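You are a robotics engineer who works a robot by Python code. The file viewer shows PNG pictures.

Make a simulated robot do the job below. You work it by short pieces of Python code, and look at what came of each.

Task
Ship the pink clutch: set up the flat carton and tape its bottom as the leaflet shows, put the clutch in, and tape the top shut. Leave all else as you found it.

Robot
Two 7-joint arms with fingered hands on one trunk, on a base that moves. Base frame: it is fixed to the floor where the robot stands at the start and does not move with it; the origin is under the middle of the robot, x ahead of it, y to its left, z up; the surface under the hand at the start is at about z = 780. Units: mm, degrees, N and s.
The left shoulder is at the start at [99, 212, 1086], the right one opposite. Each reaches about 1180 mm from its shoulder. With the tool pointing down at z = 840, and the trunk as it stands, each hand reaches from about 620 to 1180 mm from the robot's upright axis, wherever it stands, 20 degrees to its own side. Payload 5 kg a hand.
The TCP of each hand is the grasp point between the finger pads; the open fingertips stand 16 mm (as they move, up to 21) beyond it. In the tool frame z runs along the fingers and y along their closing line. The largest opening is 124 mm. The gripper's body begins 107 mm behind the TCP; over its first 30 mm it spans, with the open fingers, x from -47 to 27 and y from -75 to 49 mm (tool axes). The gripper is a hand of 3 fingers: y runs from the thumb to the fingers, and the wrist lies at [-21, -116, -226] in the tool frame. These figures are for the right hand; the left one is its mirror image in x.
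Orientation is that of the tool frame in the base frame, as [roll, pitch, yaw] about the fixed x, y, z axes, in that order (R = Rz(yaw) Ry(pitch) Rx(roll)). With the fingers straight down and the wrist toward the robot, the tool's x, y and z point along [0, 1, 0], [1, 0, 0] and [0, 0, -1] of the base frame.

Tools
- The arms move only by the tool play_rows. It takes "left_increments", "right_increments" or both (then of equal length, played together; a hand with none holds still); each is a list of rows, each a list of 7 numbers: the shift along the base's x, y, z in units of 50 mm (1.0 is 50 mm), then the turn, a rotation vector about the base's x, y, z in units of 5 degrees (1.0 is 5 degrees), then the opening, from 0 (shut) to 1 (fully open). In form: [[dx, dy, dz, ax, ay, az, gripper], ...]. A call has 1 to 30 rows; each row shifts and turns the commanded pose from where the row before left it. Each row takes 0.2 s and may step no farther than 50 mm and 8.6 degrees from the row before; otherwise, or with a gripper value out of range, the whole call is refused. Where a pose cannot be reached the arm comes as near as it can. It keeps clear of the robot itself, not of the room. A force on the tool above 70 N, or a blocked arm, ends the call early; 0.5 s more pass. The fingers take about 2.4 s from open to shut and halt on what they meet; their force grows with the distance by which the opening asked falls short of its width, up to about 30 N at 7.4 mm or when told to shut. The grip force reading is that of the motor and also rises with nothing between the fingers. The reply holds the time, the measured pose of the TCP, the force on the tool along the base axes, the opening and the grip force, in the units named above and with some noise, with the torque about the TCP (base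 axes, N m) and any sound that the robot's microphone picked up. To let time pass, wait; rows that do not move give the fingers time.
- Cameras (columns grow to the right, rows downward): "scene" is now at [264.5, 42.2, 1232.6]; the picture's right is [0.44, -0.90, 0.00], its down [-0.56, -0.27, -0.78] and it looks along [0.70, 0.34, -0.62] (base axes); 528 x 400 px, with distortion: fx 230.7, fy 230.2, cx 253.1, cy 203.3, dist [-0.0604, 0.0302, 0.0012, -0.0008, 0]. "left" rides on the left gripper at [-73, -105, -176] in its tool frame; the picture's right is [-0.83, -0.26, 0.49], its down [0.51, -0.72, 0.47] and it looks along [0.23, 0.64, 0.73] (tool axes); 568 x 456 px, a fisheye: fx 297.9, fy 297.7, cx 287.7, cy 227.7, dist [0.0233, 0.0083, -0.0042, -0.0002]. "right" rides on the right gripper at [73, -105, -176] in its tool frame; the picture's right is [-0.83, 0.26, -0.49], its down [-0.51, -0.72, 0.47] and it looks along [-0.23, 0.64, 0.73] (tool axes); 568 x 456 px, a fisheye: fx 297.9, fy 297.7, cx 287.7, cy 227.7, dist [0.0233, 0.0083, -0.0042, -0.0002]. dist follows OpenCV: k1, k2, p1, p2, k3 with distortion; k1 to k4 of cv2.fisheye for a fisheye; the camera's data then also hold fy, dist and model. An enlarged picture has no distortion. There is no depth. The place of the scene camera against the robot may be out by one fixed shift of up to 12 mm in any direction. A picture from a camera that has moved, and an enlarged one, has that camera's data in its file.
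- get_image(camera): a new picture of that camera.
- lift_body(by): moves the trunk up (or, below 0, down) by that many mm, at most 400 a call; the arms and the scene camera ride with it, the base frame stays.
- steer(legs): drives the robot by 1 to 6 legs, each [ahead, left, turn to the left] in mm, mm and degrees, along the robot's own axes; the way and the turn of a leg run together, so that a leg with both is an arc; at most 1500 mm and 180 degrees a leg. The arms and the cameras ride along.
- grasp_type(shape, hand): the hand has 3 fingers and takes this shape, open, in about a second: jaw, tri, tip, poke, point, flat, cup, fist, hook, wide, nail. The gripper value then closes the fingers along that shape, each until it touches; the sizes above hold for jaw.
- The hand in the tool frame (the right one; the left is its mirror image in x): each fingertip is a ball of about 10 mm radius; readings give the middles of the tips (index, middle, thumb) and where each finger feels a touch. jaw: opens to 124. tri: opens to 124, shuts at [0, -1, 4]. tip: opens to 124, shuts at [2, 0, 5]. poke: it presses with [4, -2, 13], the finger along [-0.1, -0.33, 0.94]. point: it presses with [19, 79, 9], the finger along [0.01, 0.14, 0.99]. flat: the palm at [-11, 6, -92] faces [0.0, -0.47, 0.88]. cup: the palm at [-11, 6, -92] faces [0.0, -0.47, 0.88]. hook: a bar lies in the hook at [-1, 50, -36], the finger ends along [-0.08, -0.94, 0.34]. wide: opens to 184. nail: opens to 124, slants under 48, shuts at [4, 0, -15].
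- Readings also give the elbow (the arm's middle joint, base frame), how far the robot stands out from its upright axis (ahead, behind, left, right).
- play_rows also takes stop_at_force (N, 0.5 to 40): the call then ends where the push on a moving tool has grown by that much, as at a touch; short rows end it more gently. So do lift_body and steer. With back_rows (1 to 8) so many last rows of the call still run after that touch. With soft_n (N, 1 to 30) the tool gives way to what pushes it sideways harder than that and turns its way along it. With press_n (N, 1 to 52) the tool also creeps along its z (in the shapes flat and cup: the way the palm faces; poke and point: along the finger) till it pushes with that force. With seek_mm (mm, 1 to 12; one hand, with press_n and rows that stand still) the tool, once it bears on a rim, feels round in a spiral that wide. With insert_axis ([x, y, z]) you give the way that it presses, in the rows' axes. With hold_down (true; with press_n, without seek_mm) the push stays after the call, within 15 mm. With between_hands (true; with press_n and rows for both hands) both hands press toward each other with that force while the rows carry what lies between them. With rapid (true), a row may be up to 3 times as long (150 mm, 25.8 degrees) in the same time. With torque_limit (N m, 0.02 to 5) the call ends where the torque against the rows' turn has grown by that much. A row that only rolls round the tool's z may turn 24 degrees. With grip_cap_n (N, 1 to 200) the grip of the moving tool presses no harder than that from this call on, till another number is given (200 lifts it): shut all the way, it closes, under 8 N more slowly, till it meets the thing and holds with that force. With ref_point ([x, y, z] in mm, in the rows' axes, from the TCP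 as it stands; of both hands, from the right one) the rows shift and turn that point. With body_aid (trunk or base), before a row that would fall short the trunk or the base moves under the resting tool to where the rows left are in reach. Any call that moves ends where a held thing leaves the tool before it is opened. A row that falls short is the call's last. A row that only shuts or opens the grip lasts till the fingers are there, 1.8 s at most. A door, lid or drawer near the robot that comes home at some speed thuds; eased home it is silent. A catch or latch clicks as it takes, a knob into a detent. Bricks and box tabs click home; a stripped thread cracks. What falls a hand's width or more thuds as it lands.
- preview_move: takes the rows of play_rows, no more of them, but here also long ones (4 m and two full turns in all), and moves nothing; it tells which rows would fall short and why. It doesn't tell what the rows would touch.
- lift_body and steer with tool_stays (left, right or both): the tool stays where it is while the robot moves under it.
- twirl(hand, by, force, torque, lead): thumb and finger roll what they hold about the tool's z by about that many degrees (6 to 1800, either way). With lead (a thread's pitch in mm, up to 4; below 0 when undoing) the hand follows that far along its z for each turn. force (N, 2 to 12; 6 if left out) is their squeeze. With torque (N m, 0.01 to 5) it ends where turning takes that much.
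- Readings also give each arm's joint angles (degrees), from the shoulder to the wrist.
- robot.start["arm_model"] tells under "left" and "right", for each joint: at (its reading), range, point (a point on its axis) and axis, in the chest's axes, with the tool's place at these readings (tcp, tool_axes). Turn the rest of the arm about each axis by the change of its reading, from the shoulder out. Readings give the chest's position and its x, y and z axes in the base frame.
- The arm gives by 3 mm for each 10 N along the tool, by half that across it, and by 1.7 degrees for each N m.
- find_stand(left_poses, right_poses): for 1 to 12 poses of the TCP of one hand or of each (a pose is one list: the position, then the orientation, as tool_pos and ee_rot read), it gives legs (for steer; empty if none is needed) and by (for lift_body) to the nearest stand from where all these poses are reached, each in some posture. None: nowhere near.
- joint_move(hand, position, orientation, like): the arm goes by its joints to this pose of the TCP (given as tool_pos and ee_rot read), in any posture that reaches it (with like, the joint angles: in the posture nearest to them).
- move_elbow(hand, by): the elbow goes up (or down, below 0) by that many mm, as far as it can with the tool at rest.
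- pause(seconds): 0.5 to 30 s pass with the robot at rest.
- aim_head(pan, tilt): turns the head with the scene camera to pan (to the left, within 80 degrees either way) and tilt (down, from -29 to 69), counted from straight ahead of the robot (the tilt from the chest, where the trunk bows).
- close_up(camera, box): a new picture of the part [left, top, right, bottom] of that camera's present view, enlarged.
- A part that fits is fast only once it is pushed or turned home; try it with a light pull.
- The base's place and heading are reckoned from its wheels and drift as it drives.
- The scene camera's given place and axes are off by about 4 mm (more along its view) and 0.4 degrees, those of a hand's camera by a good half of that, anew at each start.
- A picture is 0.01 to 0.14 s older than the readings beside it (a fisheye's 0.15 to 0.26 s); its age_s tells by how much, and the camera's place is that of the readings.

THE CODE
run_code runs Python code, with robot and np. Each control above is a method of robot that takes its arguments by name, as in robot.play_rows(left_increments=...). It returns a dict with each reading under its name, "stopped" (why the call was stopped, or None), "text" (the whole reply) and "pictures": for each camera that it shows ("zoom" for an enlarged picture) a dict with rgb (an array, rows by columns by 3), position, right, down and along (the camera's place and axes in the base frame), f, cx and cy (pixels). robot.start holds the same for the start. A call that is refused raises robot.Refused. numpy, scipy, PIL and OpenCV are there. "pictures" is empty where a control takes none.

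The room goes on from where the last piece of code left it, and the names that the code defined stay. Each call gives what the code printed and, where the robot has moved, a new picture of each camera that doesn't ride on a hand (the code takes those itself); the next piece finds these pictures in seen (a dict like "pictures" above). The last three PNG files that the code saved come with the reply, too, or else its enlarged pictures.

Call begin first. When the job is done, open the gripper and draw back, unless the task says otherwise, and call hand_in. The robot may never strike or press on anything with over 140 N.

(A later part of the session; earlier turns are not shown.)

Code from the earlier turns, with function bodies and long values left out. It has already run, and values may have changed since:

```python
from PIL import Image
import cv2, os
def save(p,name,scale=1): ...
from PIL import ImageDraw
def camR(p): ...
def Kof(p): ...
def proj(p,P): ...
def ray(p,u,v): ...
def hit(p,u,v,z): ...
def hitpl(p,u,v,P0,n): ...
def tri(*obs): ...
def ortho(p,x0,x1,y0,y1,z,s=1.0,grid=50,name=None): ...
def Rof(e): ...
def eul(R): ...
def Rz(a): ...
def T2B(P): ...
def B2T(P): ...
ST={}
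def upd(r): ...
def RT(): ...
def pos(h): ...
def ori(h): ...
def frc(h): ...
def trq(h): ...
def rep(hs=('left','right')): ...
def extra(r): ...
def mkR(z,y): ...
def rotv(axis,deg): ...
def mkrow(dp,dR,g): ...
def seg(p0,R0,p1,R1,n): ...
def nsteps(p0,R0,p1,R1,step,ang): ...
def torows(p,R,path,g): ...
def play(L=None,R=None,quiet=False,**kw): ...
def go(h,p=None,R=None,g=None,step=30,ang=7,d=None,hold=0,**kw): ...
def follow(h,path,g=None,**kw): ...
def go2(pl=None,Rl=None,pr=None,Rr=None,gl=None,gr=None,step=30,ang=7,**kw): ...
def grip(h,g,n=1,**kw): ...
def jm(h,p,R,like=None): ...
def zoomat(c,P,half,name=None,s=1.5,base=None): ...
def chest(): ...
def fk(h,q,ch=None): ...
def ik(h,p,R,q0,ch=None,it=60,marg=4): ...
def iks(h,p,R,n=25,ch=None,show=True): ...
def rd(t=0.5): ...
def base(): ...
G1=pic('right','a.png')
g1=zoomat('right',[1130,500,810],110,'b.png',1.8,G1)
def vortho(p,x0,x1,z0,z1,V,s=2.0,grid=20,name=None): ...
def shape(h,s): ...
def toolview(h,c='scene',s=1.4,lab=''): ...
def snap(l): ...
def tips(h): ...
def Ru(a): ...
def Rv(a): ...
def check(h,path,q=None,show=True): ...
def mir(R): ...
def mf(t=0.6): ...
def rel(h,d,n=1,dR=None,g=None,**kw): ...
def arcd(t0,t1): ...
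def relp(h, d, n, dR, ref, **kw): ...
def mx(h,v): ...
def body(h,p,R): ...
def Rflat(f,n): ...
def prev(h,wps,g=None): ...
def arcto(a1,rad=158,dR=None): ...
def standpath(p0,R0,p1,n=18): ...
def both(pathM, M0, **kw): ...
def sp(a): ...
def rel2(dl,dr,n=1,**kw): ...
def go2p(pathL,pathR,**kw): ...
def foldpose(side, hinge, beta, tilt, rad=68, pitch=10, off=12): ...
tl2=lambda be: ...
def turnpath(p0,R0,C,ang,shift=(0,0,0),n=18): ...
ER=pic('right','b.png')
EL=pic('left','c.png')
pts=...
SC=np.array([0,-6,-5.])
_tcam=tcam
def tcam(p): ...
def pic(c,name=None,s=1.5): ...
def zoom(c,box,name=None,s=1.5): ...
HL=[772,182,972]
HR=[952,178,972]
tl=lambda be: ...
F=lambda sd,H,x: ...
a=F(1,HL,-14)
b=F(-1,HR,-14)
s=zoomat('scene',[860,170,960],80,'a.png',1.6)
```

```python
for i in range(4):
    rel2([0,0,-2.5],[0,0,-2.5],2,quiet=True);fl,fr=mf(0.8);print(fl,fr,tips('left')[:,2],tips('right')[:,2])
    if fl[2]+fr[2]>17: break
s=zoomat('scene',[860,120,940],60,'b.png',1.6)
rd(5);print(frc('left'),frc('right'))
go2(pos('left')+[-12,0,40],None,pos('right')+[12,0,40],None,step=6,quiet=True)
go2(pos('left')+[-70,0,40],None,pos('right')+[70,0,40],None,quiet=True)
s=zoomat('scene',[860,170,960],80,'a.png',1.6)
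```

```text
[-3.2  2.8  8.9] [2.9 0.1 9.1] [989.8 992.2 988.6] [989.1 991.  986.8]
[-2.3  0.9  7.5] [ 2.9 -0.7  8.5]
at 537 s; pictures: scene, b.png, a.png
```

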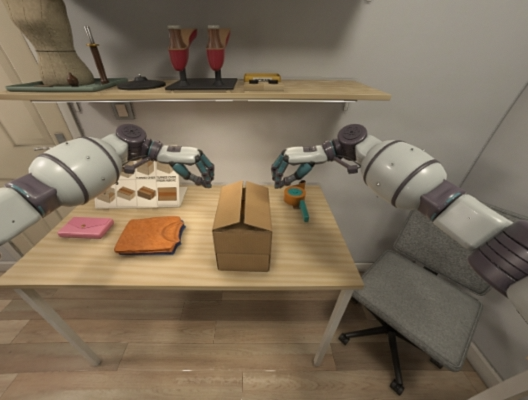

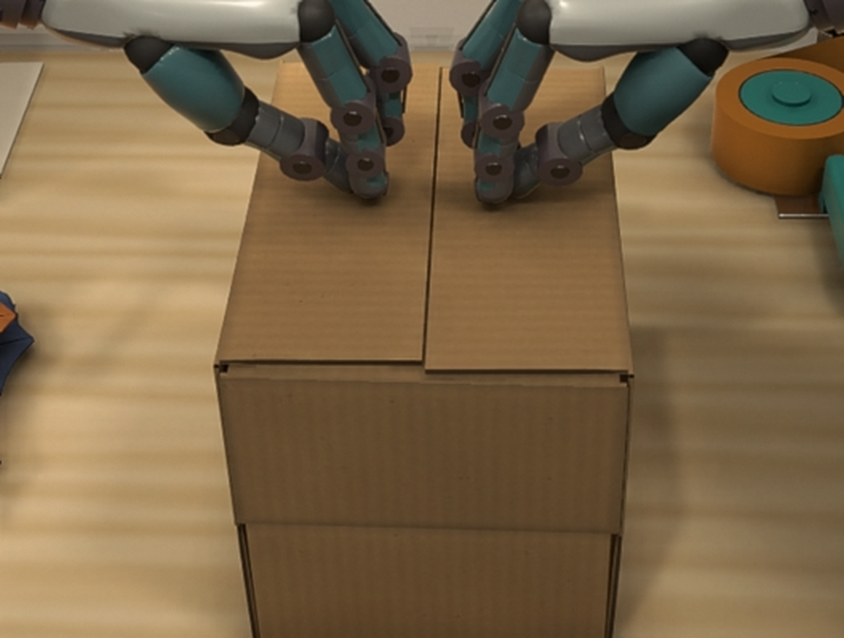

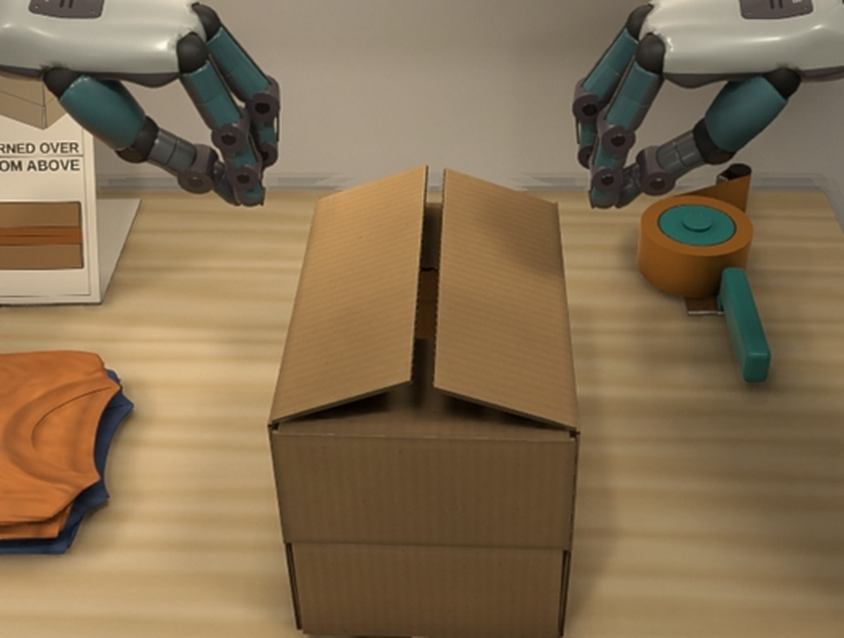

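```python
go2([600,0,1100],None,[1120,60,1100],None,quiet=True)
r=upd(robot.steer(legs=[[170,-30,0]]));print(base());rep()
Rg=Ru(12)@mkR([0,0,-1],[-1,0,0])
grip('right',0.42,quiet=True)
prev('right',[([1126,380,950],Rg),([1126,408,812],Rg)])
```

```text
[ 921.5 -515.    89.7]
t 544.2 stopped: None
  left p [ 634.6  170.9 1102.3] z [0.47, 0.1, -0.88] y [0.88, -0.0, 0.48] F [-0.5 -0.4  0.4] T [-0.01, 0.02, 0.0] gap 0.0 gf 19.9 q [91, 68, -64, 94, 142, -66, -78]
  right p [1151.5  227.1 1101.6] z [-0.47, 0.11, -0.88] y [-0.88, 0.01, 0.48] F [-0.7  0.2  0.3] T [0.05, 0.0, -0.01] gap 0.0 gf 20.0 q [88, 56, -56, 87, 133, -68, -71]
every row is in reach
right fingertips at the last pose, as now bent (base frame): [[1605.0, 108.0, 805.0], [1612.0, 131.0, 810.0], [1678.0, 95.0, 807.0]]
at 547 s; pictures: scene
```

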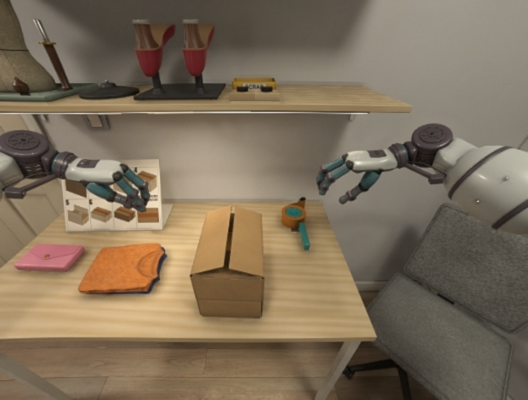

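```python
go('right',[1150,300,1000],Rg,quiet=True);go('right',[1150,400,930],Rg,quiet=True,hold=3);rep('right');print(ST['right_elbow'])
G3=pic('right','a.png');S=pic('scene');s3=zoomat('scene',[1126,450,810],42,'b.png',1.8,S)
g3=zoomat('right',[1126,380,810],100,'c.png',1.5,G3)
```

```text
t 552.7 stopped: None
  right p [1150.4  398.9  929.8] z [-0.0, 0.21, -0.98] y [-1.0, -0.01, 0.0] F [0.4 0.  0.5] T [-0.01, 0.02, -0.03] gap 48.7 gf 0.1 q [96, 34, -70, 56, 106, -70, -82]
[1747.2, -412.9, 1165.3]
at 555 s; pictures: scene, a.png, b.png, c.png
```

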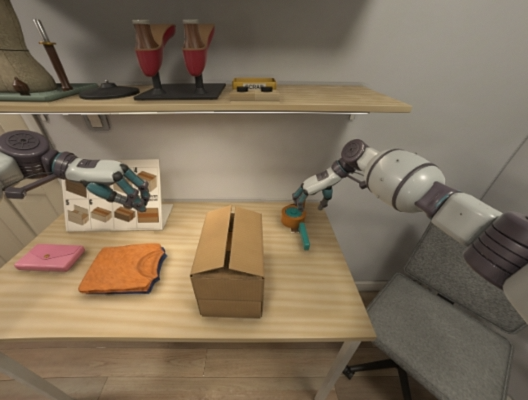

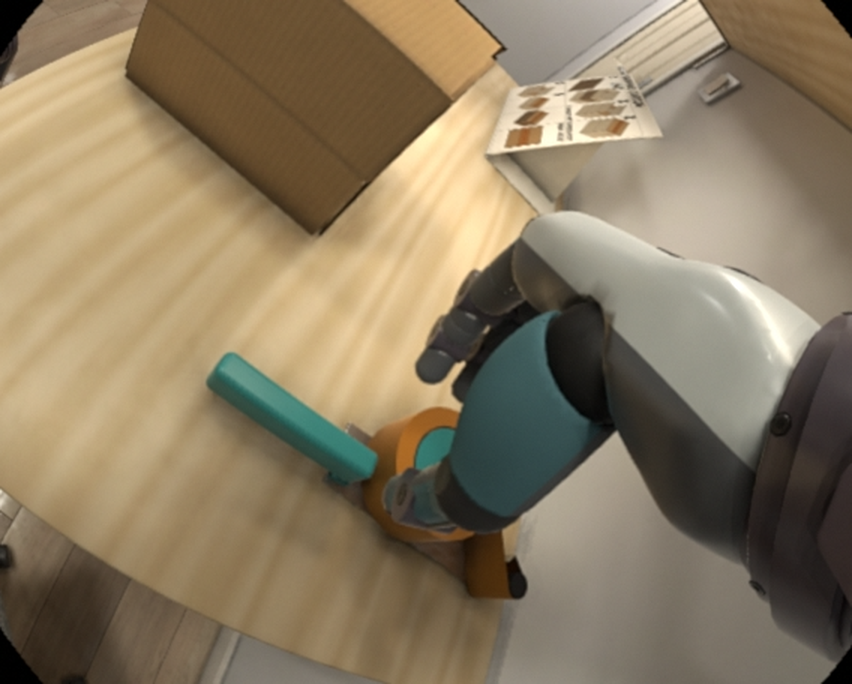

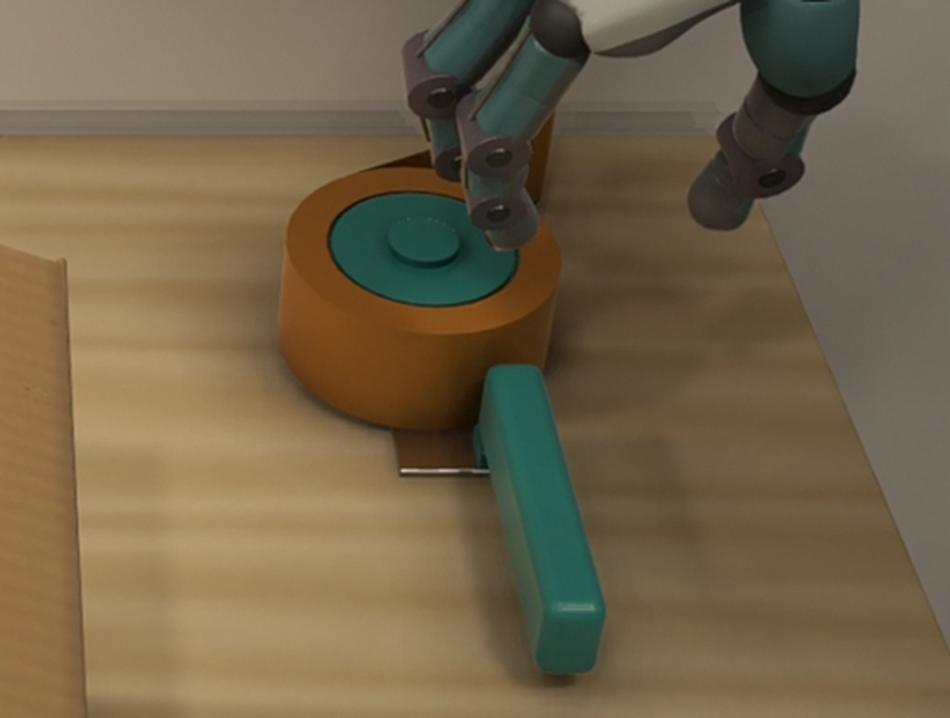

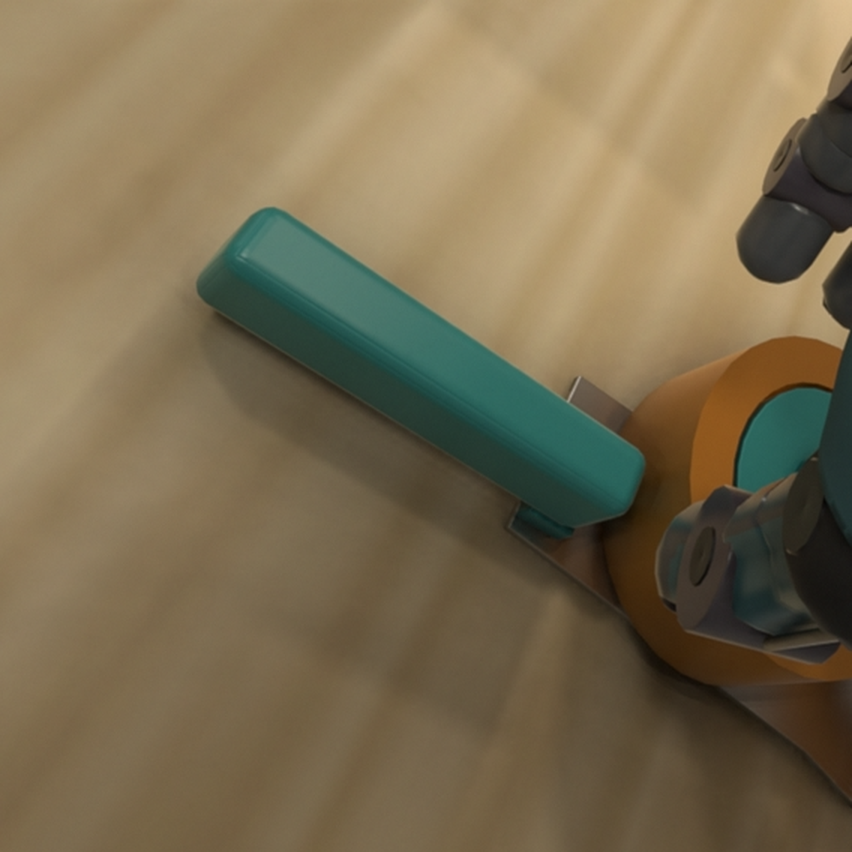

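```python
print('butt',tri((s3,579/1.8,606/1.8),(g3,258/1.5,234/1.5)))
print('front',tri((s3,514/1.8,369/1.8),(g3,630/1.5,470/1.5)))
print('plate',tri((s3,401/1.8,469/1.8),(g3,579/1.5,378/1.5)))
print('hub old+new',tri((g1,536/1.8,385/1.8),(s3,423/1.8,241/1.8)))
g3n=zoomat('right',[1160,590,810],45,'c.png',1.5,G3)
A=ortho(g3,1060,1200,290,540,826,3,20);B=ortho(s3,1060,1200,290,540,826,3,20);C=ortho(G1,1060,1200,290,540,826,3,20)
Image.fromarray(np.hstack([A,B,C])).save('a.png')
```

```text
butt (array([1132.5,  304.8,  826. ]), array([0.3, 0.3]))
front (array([1132.5,  423.1,  829.2]), array([0., 0.]))
plate (array([1093.9,  415.3,  786.4]), array([0.6, 0.6]))
hub old+new (array([1104.2,  495.1,  838.5]), array([5.8, 5.8]))
at 557 s; pictures: c.png, a.png
```

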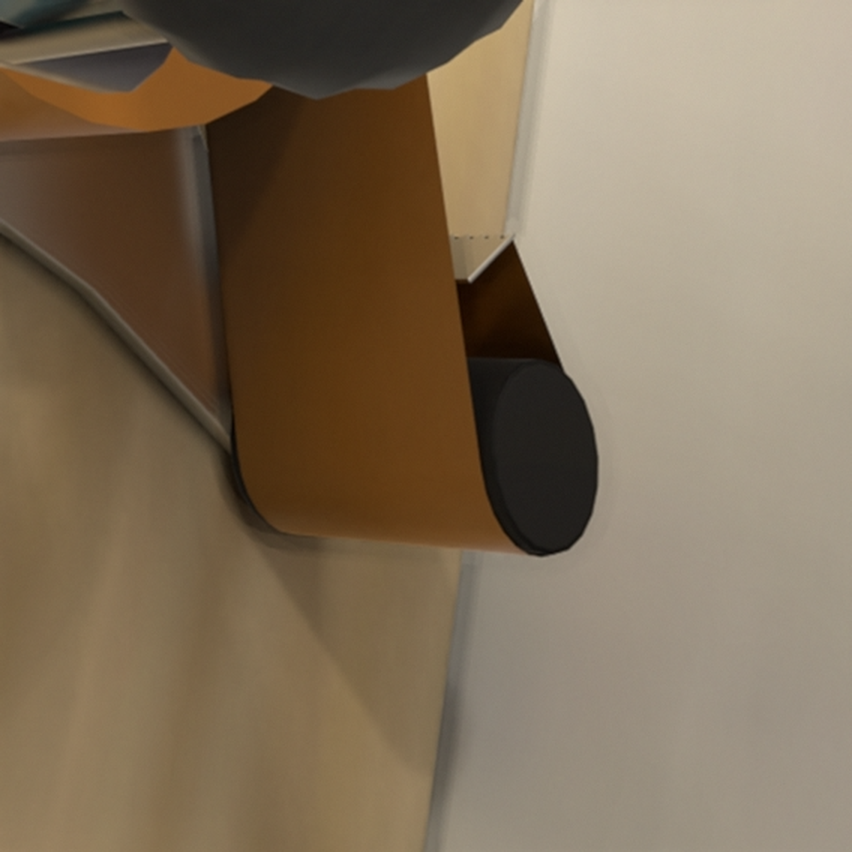

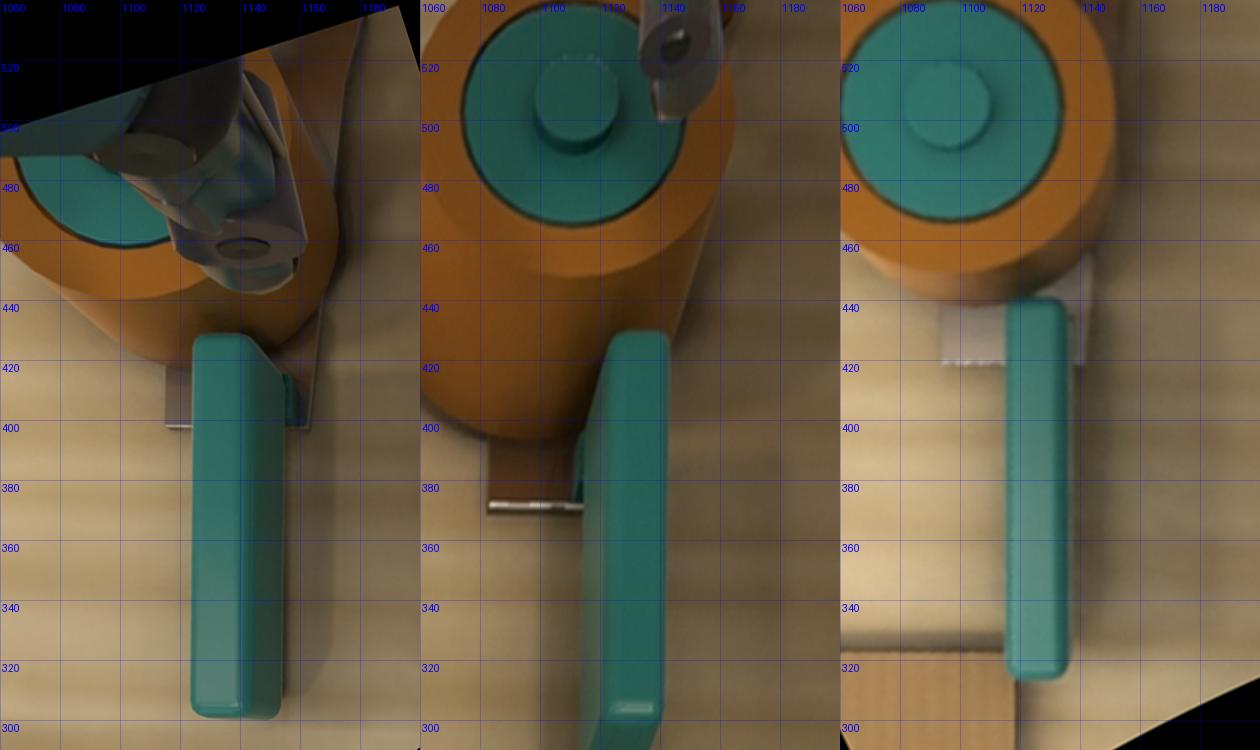

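```python
GUN0=dict(U=1133.5,Vbutt=301.5,Vfront=429)
go('right',[1133.5,395,870],Rg,quiet=True);go('right',[1133.5,400,813.5],Rg,step=8,stop_at_force=4);rep('right');print(tips('right'))
pic('right','b.png')
grip('right',0.2,1,quiet=True,grip_cap_n=200);grip('right',0,4);rep('right');print(tips('right'),ST['right_fingertips'])
GRASP0=(pos('right'),ori('right'))
G4=pic('right','a.png');s4=zoomat('scene',[1126,450,810],42,'c.png',1.8)
```

```text
>> right joints allow a turn about the tool's z of: [50.0, -30.0]
t 563.3 stopped: None
  right p [1133.   399.7  812.4] z [0.01, 0.21, -0.98] y [-1.0, 0.0, -0.01] F [-0.6 -0.3 -0.1] T [-0.01, 0.02, -0.04] gap 48.7 gf 0.1 q [90, 29, -70, 48, 105, -64, -88]
[[1097.2  393.4  805.7]
 [1096.8  417.1  811.2]
 [1170.3  400.9  808.3]]
   >> left_mean force: [-0.21, 0.18, -0.14]
   >> right_mean force: [-0.42, -0.02, 0.09]
   >> right_touch: [[8.8, 11.2, 5.2], [-15.4, 10.2, 4.3], [-0.3, -10.3, 3.2]]
   >> right joints allow a turn about the tool's z of: [50.0, -30.0]
t 567.2 stopped: None
  right p [1133.   399.4  812.3] z [0.01, 0.21, -0.98] y [-1.0, 0.0, -0.01] F [ 0.4 -0.3 -0.9] T [-0.0, 0.07, 0.04] gap 18.5 gf 30.0 q [90, 29, -70, 48, 105, -64, -88]
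[[1116.8  392.7  805.7]
 [1115.3  415.9  811.7]
 [1151.7  399.6  809.9]] [[8.0, 16.3, 5.0], [-15.9, 17.8, 3.9], [0.3, -18.6, 2.5]]
at 569 s; pictures: scene, b.png, a.png, c.png
```

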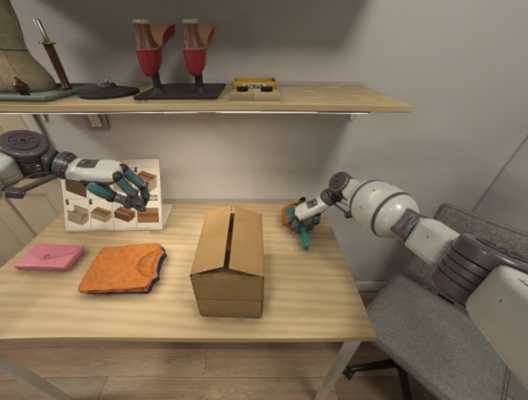

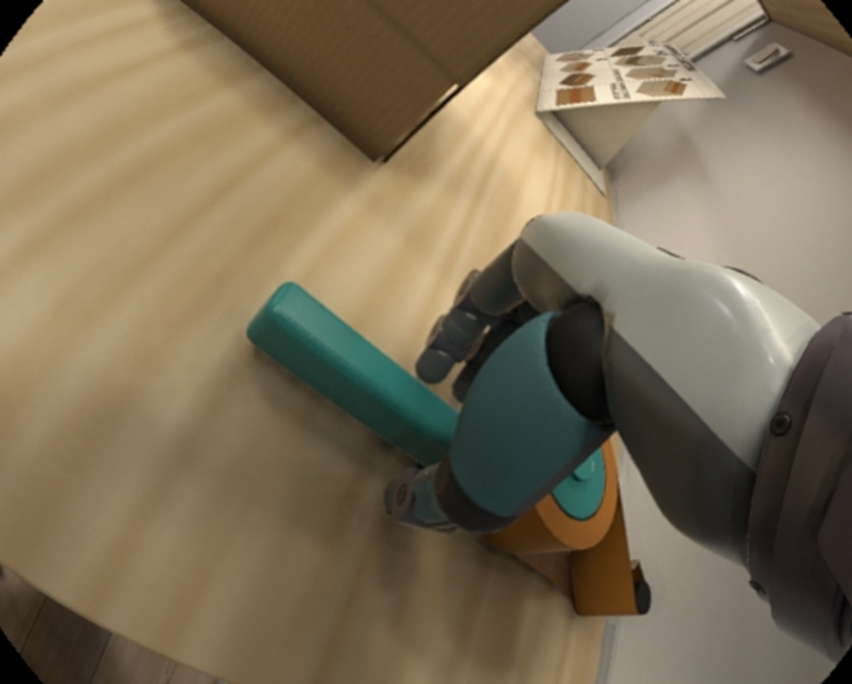

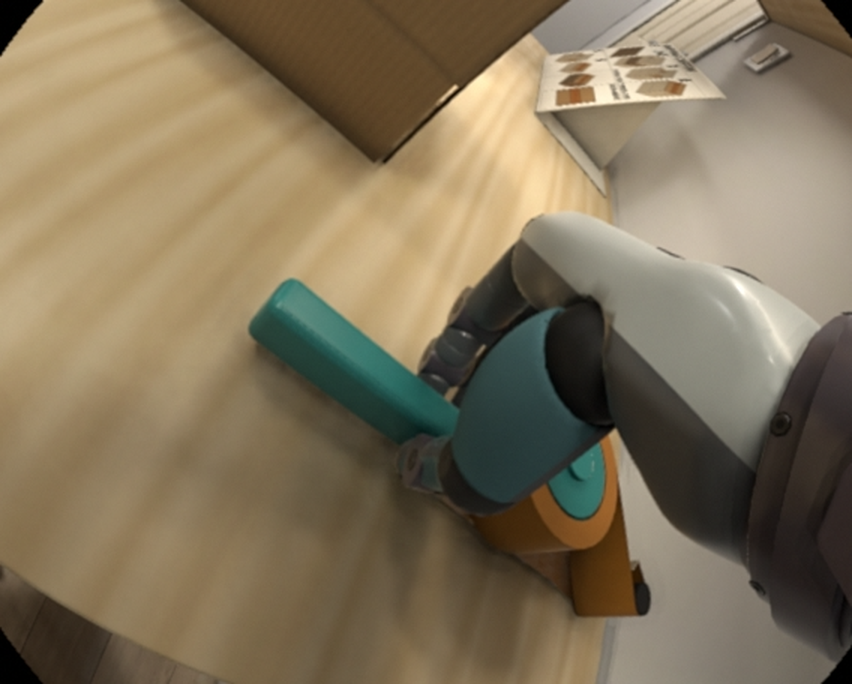

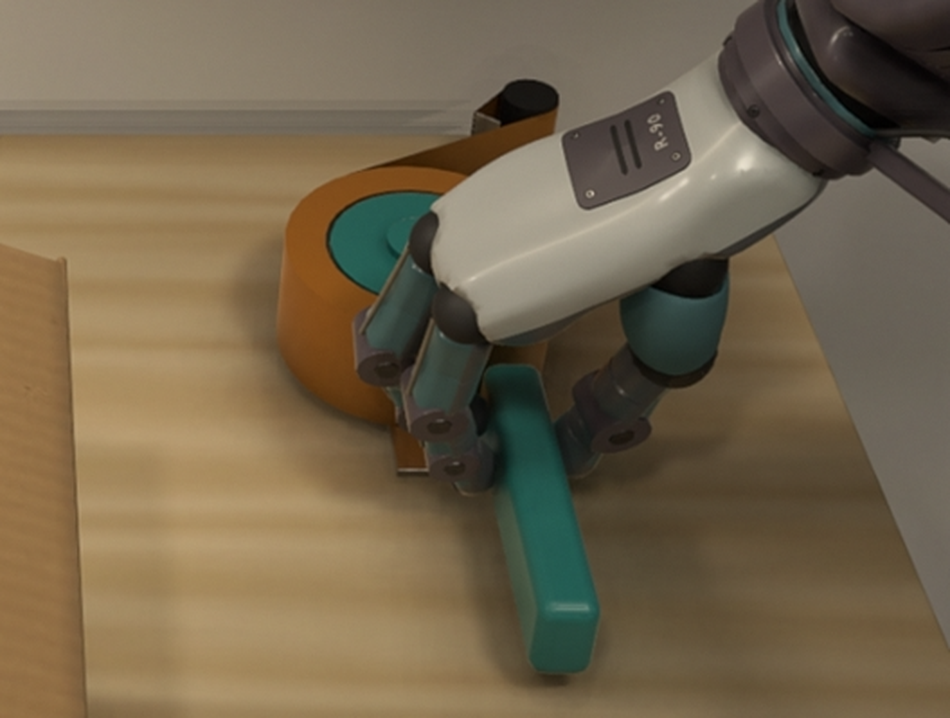

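```python
NB=[360,345,460,445]
n0=zoom('right',NB,'a.png',1.5)
go('right',d=[0,-3,25],step=4,quiet=True);print(mf(1.5),np.round(trq('right'),2),ST['right_fingertips'])
n1=zoom('right',NB,'b.png',1.5);pic('right','c.png');
```

```text
(array([-0.7,  0.4,  0.6]), array([ 1. , -0.3, -2.8])) [-0.2 -0.1  0. ] [[9.5, 17.0, 4.7], [-16.1, 19.1, 5.1], [-0.1, -18.1, 2.0]]
at 577 s; pictures: scene, a.png, b.png, c.png
```

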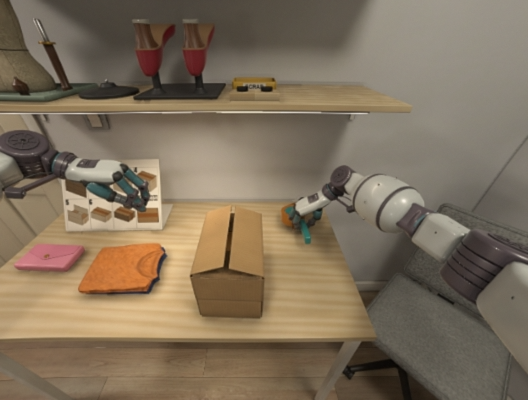

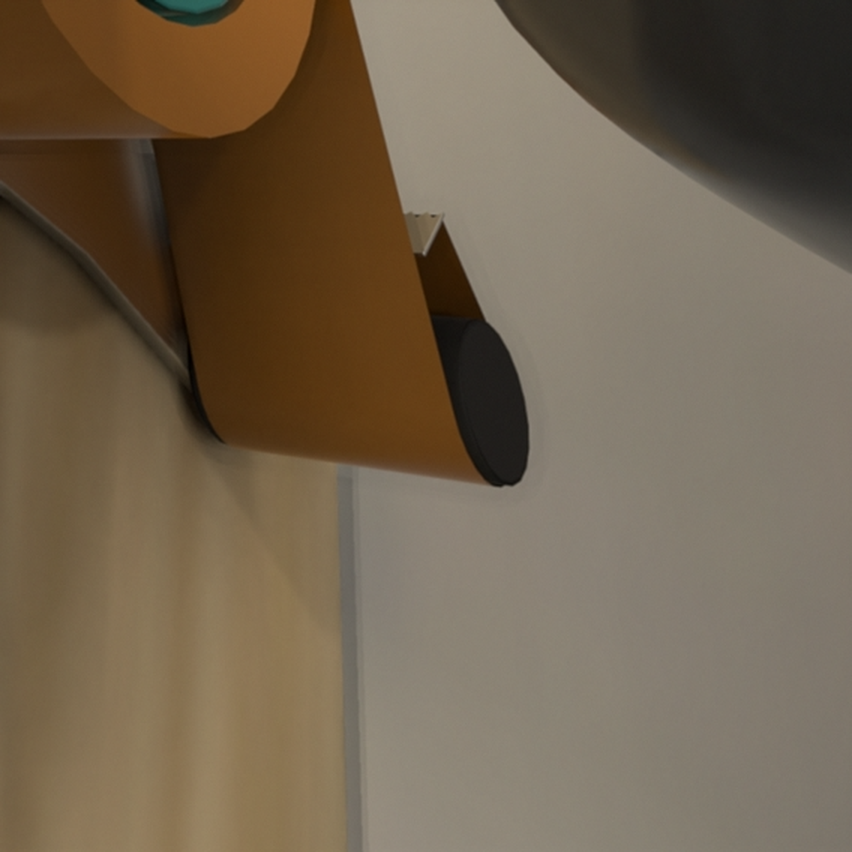

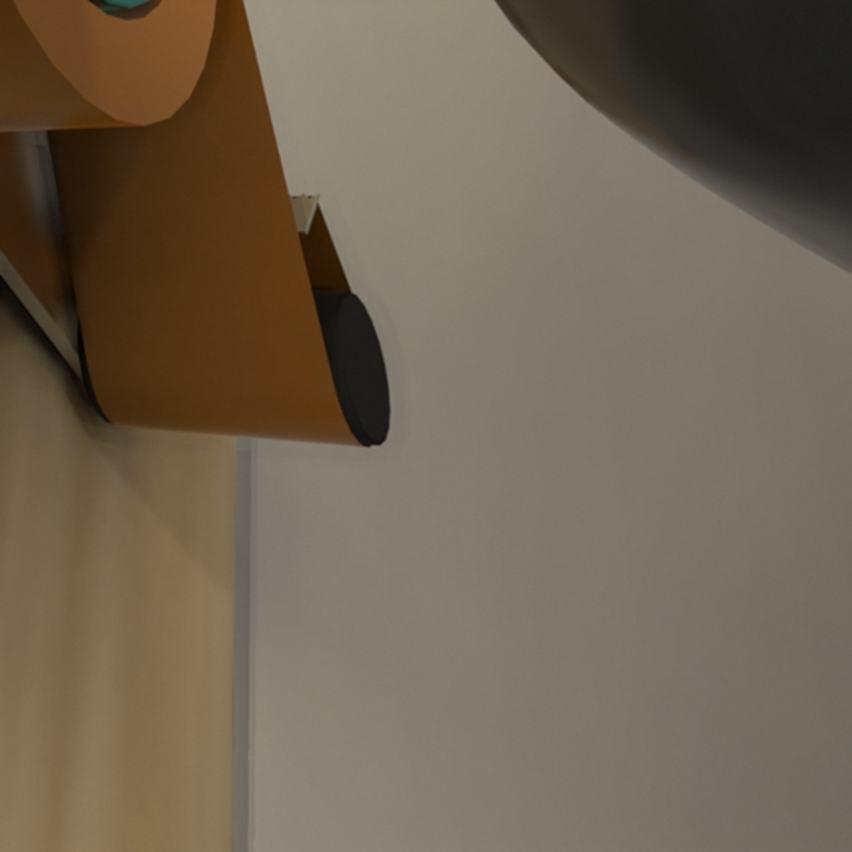

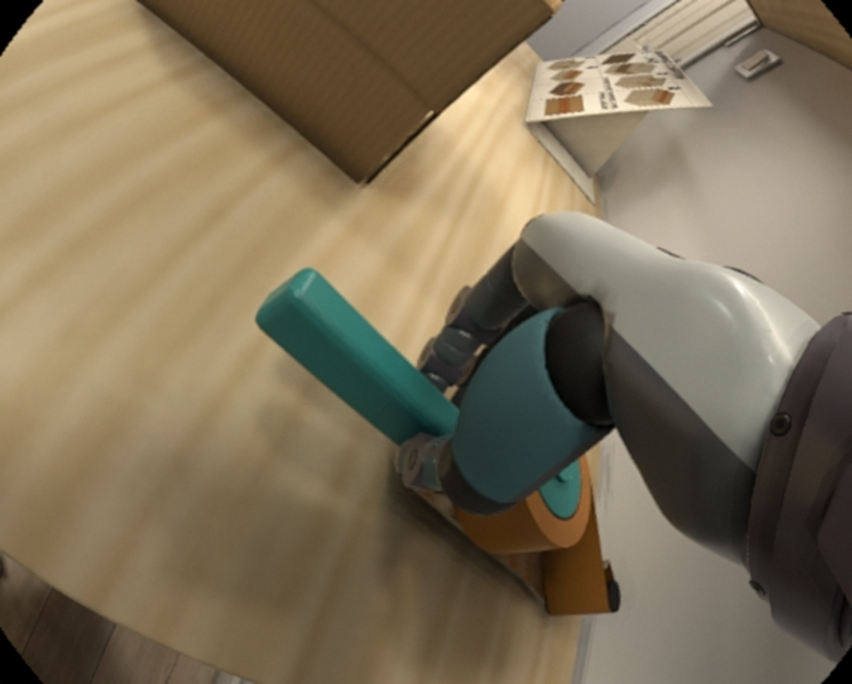

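```python
go('right',GRASP0[0]+[0,0,0.5],GRASP0[1],step=4,quiet=True);print(mf(),np.round(trq('right'),2))
go('left',[600,50,1080],quiet=True)
for s_ in['cup','flat','fist','hook','tri','wide']:
    shape('left',s_);print(s_,1,ST['left_finger_gap'],ST['left_fingertips'])
    for g in (0.7,0.4,0.0):
        grip('left',g,2,quiet=True);print('   ',g,ST['left_finger_gap'],ST['left_fingertips'])
shape('left','jaw');pic('right','c.png');
```

```text
(array([-0.4,  0.6,  0.2]), array([-0.6,  0.1, -0.2])) [ 0.1 -0.   0.1]
cup 1 57.7 [[-25.2, 121.7, -32.6], [14.2, 133.0, -25.4], [-69.1, 49.3, -42.0]]
    0.7 40.3 [[-24.0, 111.4, -22.1], [12.2, 124.3, -16.6], [-67.6, 50.5, -43.4]]
    0.4 23.5 [[-23.0, 99.8, -12.9], [14.3, 111.1, -6.1], [-67.2, 50.2, -43.3]]
    0.0 0.6 [[-13.1, 40.7, 1.9], [13.5, 45.8, 9.6], [-67.0, 49.3, -42.6]]
flat 1 119.2 [[-16.3, 117.8, -28.1], [14.8, 122.9, -15.4], [-53.7, 67.4, -57.0]]
    0.7 0.1 [[-16.5, 118.9, -29.6], [15.2, 130.9, -24.0], [-50.3, 69.2, -57.2]]
    0.4 0.1 [[-16.5, 118.9, -29.6], [15.2, 130.9, -24.0], [-50.3, 69.2, -57.2]]
    0.0 0.1 [[-16.5, 118.9, -29.6], [15.2, 130.9, -24.0], [-50.3, 69.2, -57.2]]
fist 1 0.1 [[-7.6, -7.1, -65.2], [13.6, -9.6, -66.7], [-27.6, 24.3, -24.2]]
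    0.7 0.1 [[-8.8, -4.7, -68.7], [14.0, -8.4, -69.8], [-27.0, 20.5, -23.3]]
    0.4 0.1 [[-8.8, -4.7, -68.7], [14.0, -8.4, -69.8], [-27.0, 20.5, -23.3]]
    0.0 0.1 [[-8.8, -4.7, -68.7], [14.0, -8.4, -69.8], [-27.0, 20.5, -23.3]]
hook 1 39.9 [[-12.1, 42.5, -18.7], [14.8, 47.4, -11.3], [-61.4, 60.1, -52.3]]
    0.7 27.6 [[-10.7, 24.6, -32.1], [15.2, 26.7, -24.6], [-62.6, 59.0, -52.3]]
    0.4 15.9 [[-11.5, 11.4, -45.6], [13.8, 12.6, -39.8], [-59.8, 60.2, -52.3]]
    0.0 0.0 [[-10.9, 4.4, -68.3], [13.9, 3.6, -64.5], [-50.3, 63.8, -53.0]]
tri 1 112.5 [[-12.4, 66.9, 4.9], [14.1, 62.8, 4.9], [-7.9, -66.0, 5.5]]
    0.7 87.4 [[-12.1, 52.8, 5.5], [12.2, 53.2, 5.5], [0.3, -53.4, 4.2]]
    0.4 49.3 [[-12.1, 33.8, 4.4], [11.7, 33.5, 4.7], [-0.3, -36.0, 4.3]]
    0.0 0.5 [[-11.6, 5.2, 4.8], [12.9, 5.0, 2.5], [-0.4, -4.9, 2.0]]
wide 1 175.3 [[-10.2, 96.4, -14.6], [15.6, 100.1, -16.8], [0.6, -99.5, -16.4]]
    0.7 129.1 [[-9.4, 72.8, 2.8], [16.8, 73.1, 4.0], [-0.2, -72.7, 0.9]]
    0.4 74.3 [[-7.8, 45.4, 4.8], [14.9, 46.0, 4.3], [-0.5, -48.6, 4.1]]
    0.0 0.2 [[-8.7, 5.1, 5.1], [15.1, 2.8, 3.3], [1.3, -6.7, 3.0]]
at 636 s; pictures: scene, c.png
```

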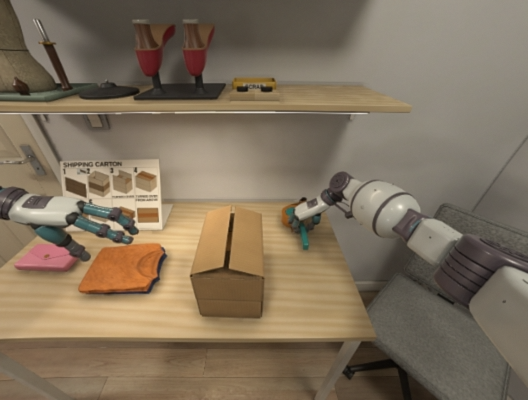

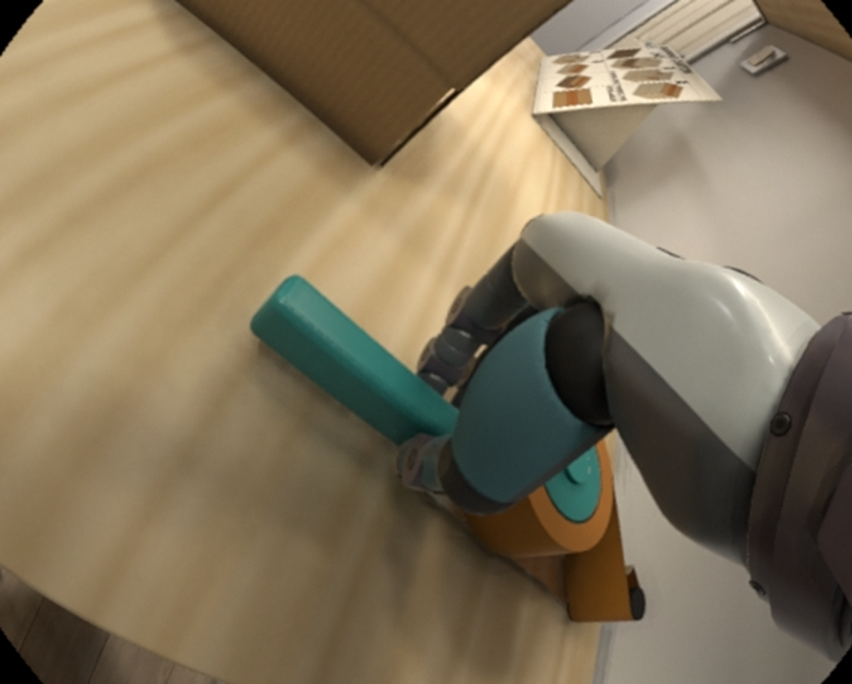

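```python
S=pic('scene');print('edge',hit(S,200,337,780),hit(S,340,338,780))
ortho(S,900,1320,-80,200,780,2.5,20,'b.png')
prev('right',[(pos('right')+[0,-200,0],ori('right')),(pos('right')+[0,-400,0],ori('right'))])
go('right',d=[0,0,1.5],quiet=True)
go('right',d=[0,-300,0],step=12,quiet=True);print(mf());rep('right')
pic('right','c.png');
```

```text
edge [781.2  -2.6 780. ] [1166.   -10.9  780. ]
every row is in reach
right fingertips at the last pose, as now bent (base frame): [[1513.0, -291.0, 807.0], [1520.0, -268.0, 814.0], [1550.0, -295.0, 811.0]]
(array([-0. , -0.5, -0.5]), array([ 0.4, -1.2, -0.6]))
t 642.0 stopped: None
  right p [1132.2   98.5  816.4] z [0.01, 0.21, -0.98] y [-1.0, 0.01, -0.01] F [ 0.4 -1.2 -0.6] T [0.05, -0.02, -0.01] gap 17.2 gf 30.0 q [78, 62, -75, 110, 91, -47, -57]
at 642 s; pictures: scene, b.png, c.png
```

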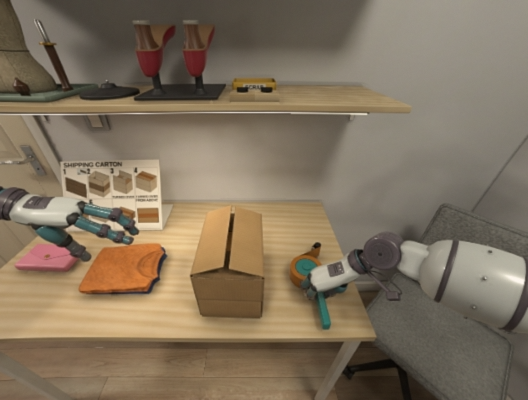

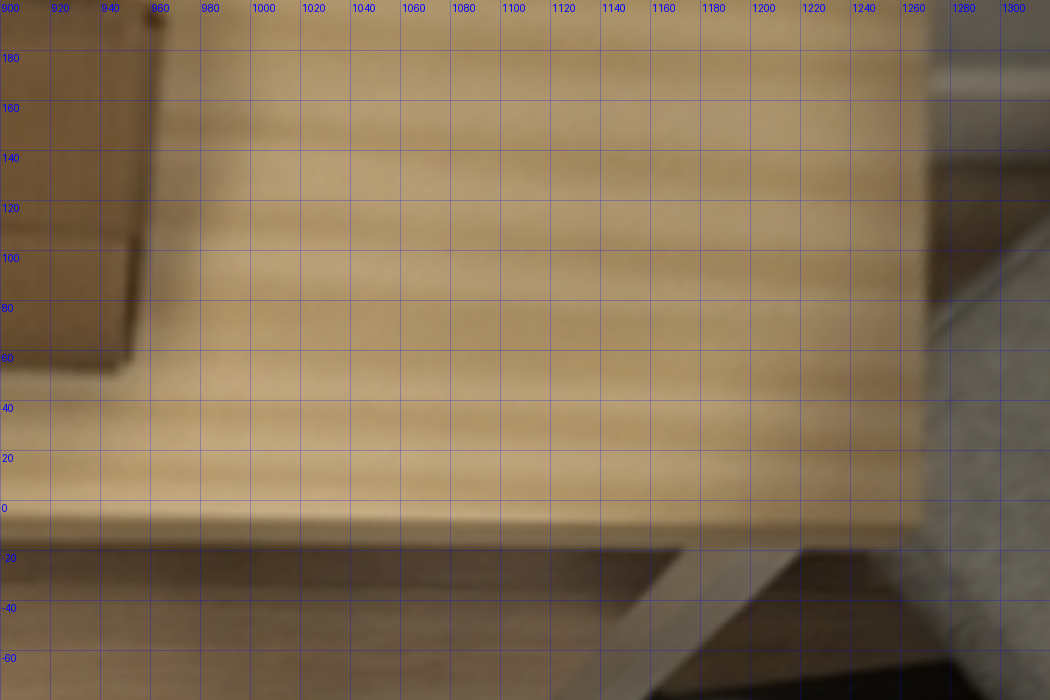

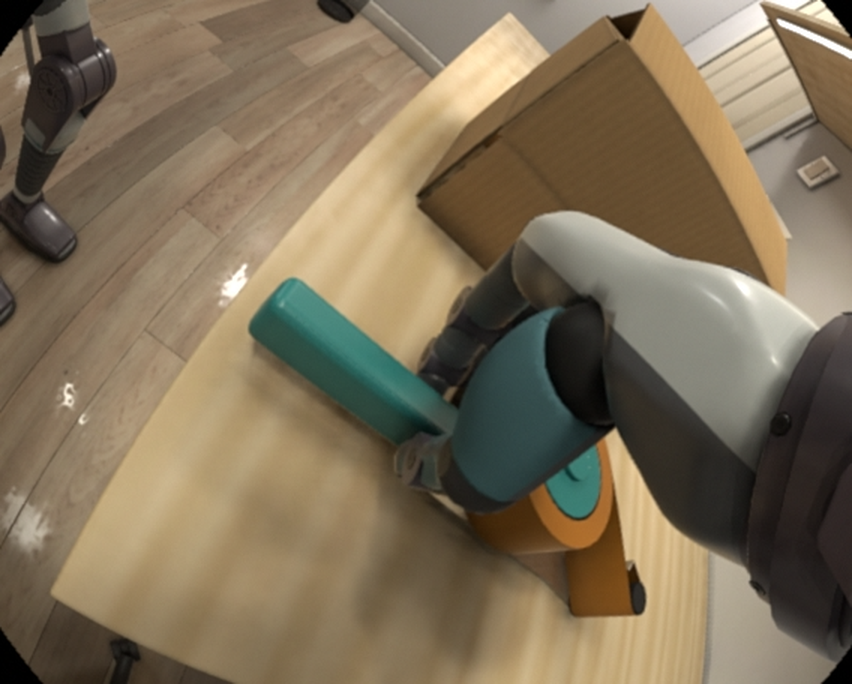

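```python
go('right',d=[0,-122,-2.5],step=10,quiet=True);go('right',d=[0,0,-1.5],quiet=True);print(mf(),np.round(trq('right'),2));rep('right')
grip('right',0.4,2,quiet=True);go('right',d=[0,0,90],step=15,quiet=True,hold=2)
G5=pic('right','c.png');s5=zoomat('scene',[1133,30,810],55,'b.png',1.8)
r=upd(robot.steer(legs=[[-130,-40,0]]));print(base())
```

```text
(array([-0. ,  0.1,  0.2]), array([0.6, 0.9, 3.6])) [0.  0.1 0. ]
t 646.1 stopped: None
  right p [1132.   -22.7  812.8] z [0.01, 0.21, -0.98] y [-1.0, 0.01, -0.01] F [0.6 0.9 3.6] T [0.01, 0.07, 0.0] gap 16.8 gf 30.2 q [72, 72, -78, 126, 81, -40, -48]
[ 960.2 -646.9   89.3]
at 652 s; pictures: scene, c.png, b.png
```

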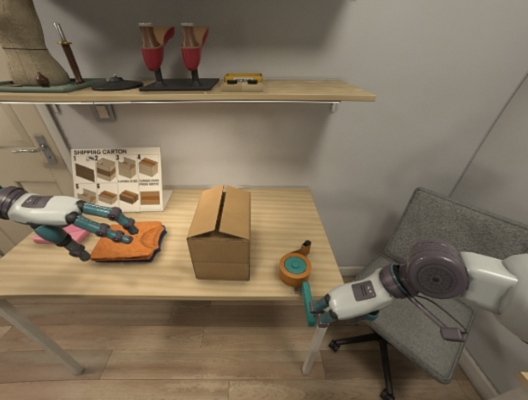

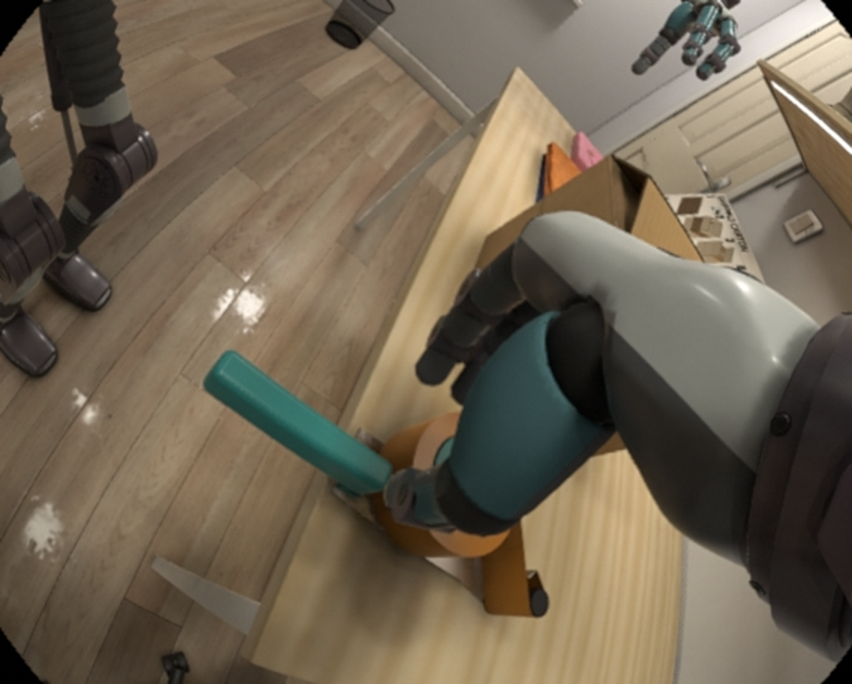

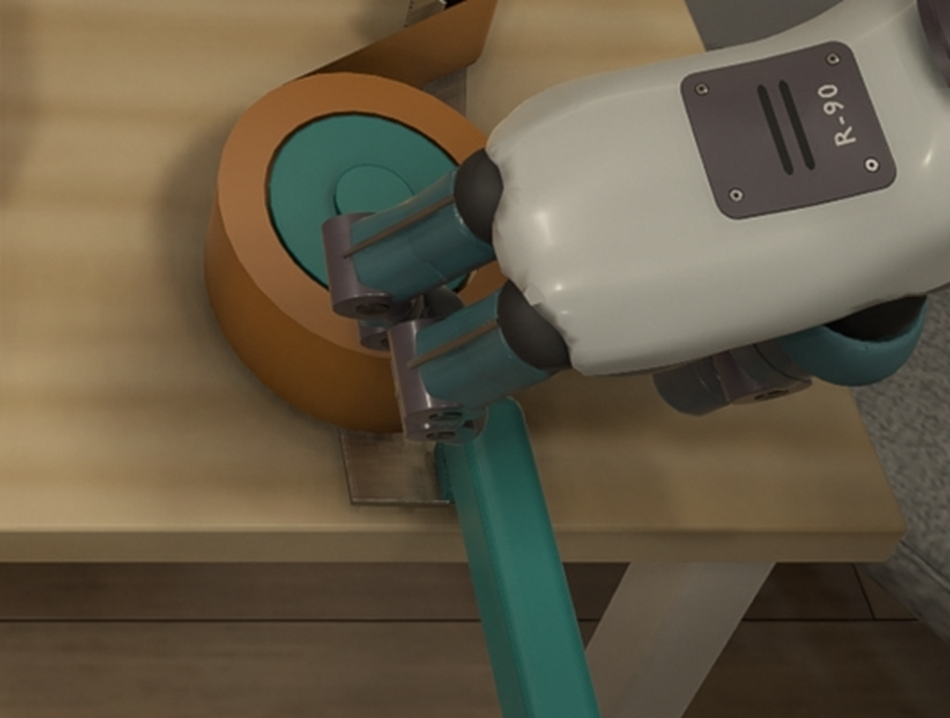

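```python
go('right',[1100,-120,1000],quiet=True)
S=pic('scene');P=np.array([1010,-100,1060.]);d=P-S['position'];d/=np.linalg.norm(d)
zt=np.array([-1,0,0.]);zt-=d*(zt@d);zt/=np.linalg.norm(zt)
Rs=mkR(zt,-np.cross(zt,d));print(Rs.round(2))
prev('right',[(P,Rs)])
go('right',P,Rs,quiet=True);rep('right')
shape('right','hook')
def toolview2(h,c,ax,val,s=3.0,lab='',half=55,rng=((20,-140),(110,-70))):
    p,R=pos(h),ori(h);z=zoomat(c,p+R@[10,20,-60],half)
    (z0,z1),(y0,y1)=rng
    A,Bv=np.meshgrid(np.arange(z0,z1,-1/s),np.arange(y0,y1,-1/s))
    P_=np.stack([0*A+val,Bv,A],-1) if ax=='x' else (np.stack([A,Bv,0*A+val],-1) if ax=='z' else np.stack([Bv,0*A+val,A],-1))
    uv=proj(z,p+P_@R.T).astype(np.float32)
    I=Image.fromarray(cv2.remap(np.ascontiguousarray(z['rgb']),uv[...,0],uv[...,1],cv2.INTER_CUBIC));D=ImageDraw.Draw(I,'RGBA')
    for v in range(-260,200,20):
        D.line([((z0-v)*s,0),((z0-v)*s,I.height)],fill=(0,0,255,60));D.text(((z0-v)*s+2,2),str(v),fill=(0,0,255))
        D.line([(0,(y0-v)*s),(I.width,(y0-v)*s)],fill=(0,0,255,60));D.text((2,(y0-v)*s+2),str(v),fill=(0,0,255))
    D.text((60,20),lab,fill=(255,0,0));return np.array(I)
V=[toolview2('right','scene','x',30,lab='open')];print(ST['right_fingertips'])
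grip('right',0.5,2,quiet=True);V.append(toolview2('right','scene','x',30,lab='0.5'));print(ST['right_fingertips'])
grip('right',1,2,quiet=True)
Image.fromarray(np.hstack(V)).save('a.png')
Rs2=rotv(Rs[:,1],80)@Rs
prev('right',[(P,Rs2)]);iks('right',P,Rs2);
```

```text
[[-0.1  0.  -1. ]
 [-0.7  0.8  0.1]
 [ 0.8  0.7 -0.1]]
every row is in reach
right fingertips at the last pose, as now bent (base frame): [[1387.0, -327.0, 1088.0], [1393.0, -313.0, 1071.0], [1375.0, -373.0, 1036.0]]
t 656.4 stopped: None
  right p [1009.2  -98.6 1061.4] z [-1.0, 0.07, -0.07] y [0.0, 0.75, 0.66] F [-0.3  0.1  0.5] T [-0.01, -0.01, 0.01] gap 49.5 gf 0.0 q [24, 40, -19, 124, 145, -22, -47]
[[12.2, 42.2, -20.4], [-15.2, 47.3, -11.4], [62.0, 59.7, -52.3]]
[[11.2, 15.3, -39.2], [-14.2, 16.0, -34.6], [59.4, 59.8, -52.2]]
every row is in reach
right fingertips at the last pose, as now bent (base frame): [[1414.0, -313.0, 1076.0], [1389.0, -303.0, 1079.0], [1476.0, -306.0, 1074.0]]
   m 30 [40, 12, -32, 85, 6, 84, 142] elbow [1257. -431.  831.] wrist [1050.  -39.  816.]
   m 19 [64, 29, -76, 85, 39, 96, 113] elbow [1380. -301.  953.] wrist [1050.  -39.  816.]
   m 17 [59, 28, -67, 85, -147, -93, -62] elbow [1368. -328.  924.] wrist [1050.  -39.  816.]
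   m 12 [75, 31, -91, 85, -133, -103, -74] elbow [1387. -257. 1003.] wrist [1050.  -39.  816.]
at 660 s; pictures: scene, a.png
```

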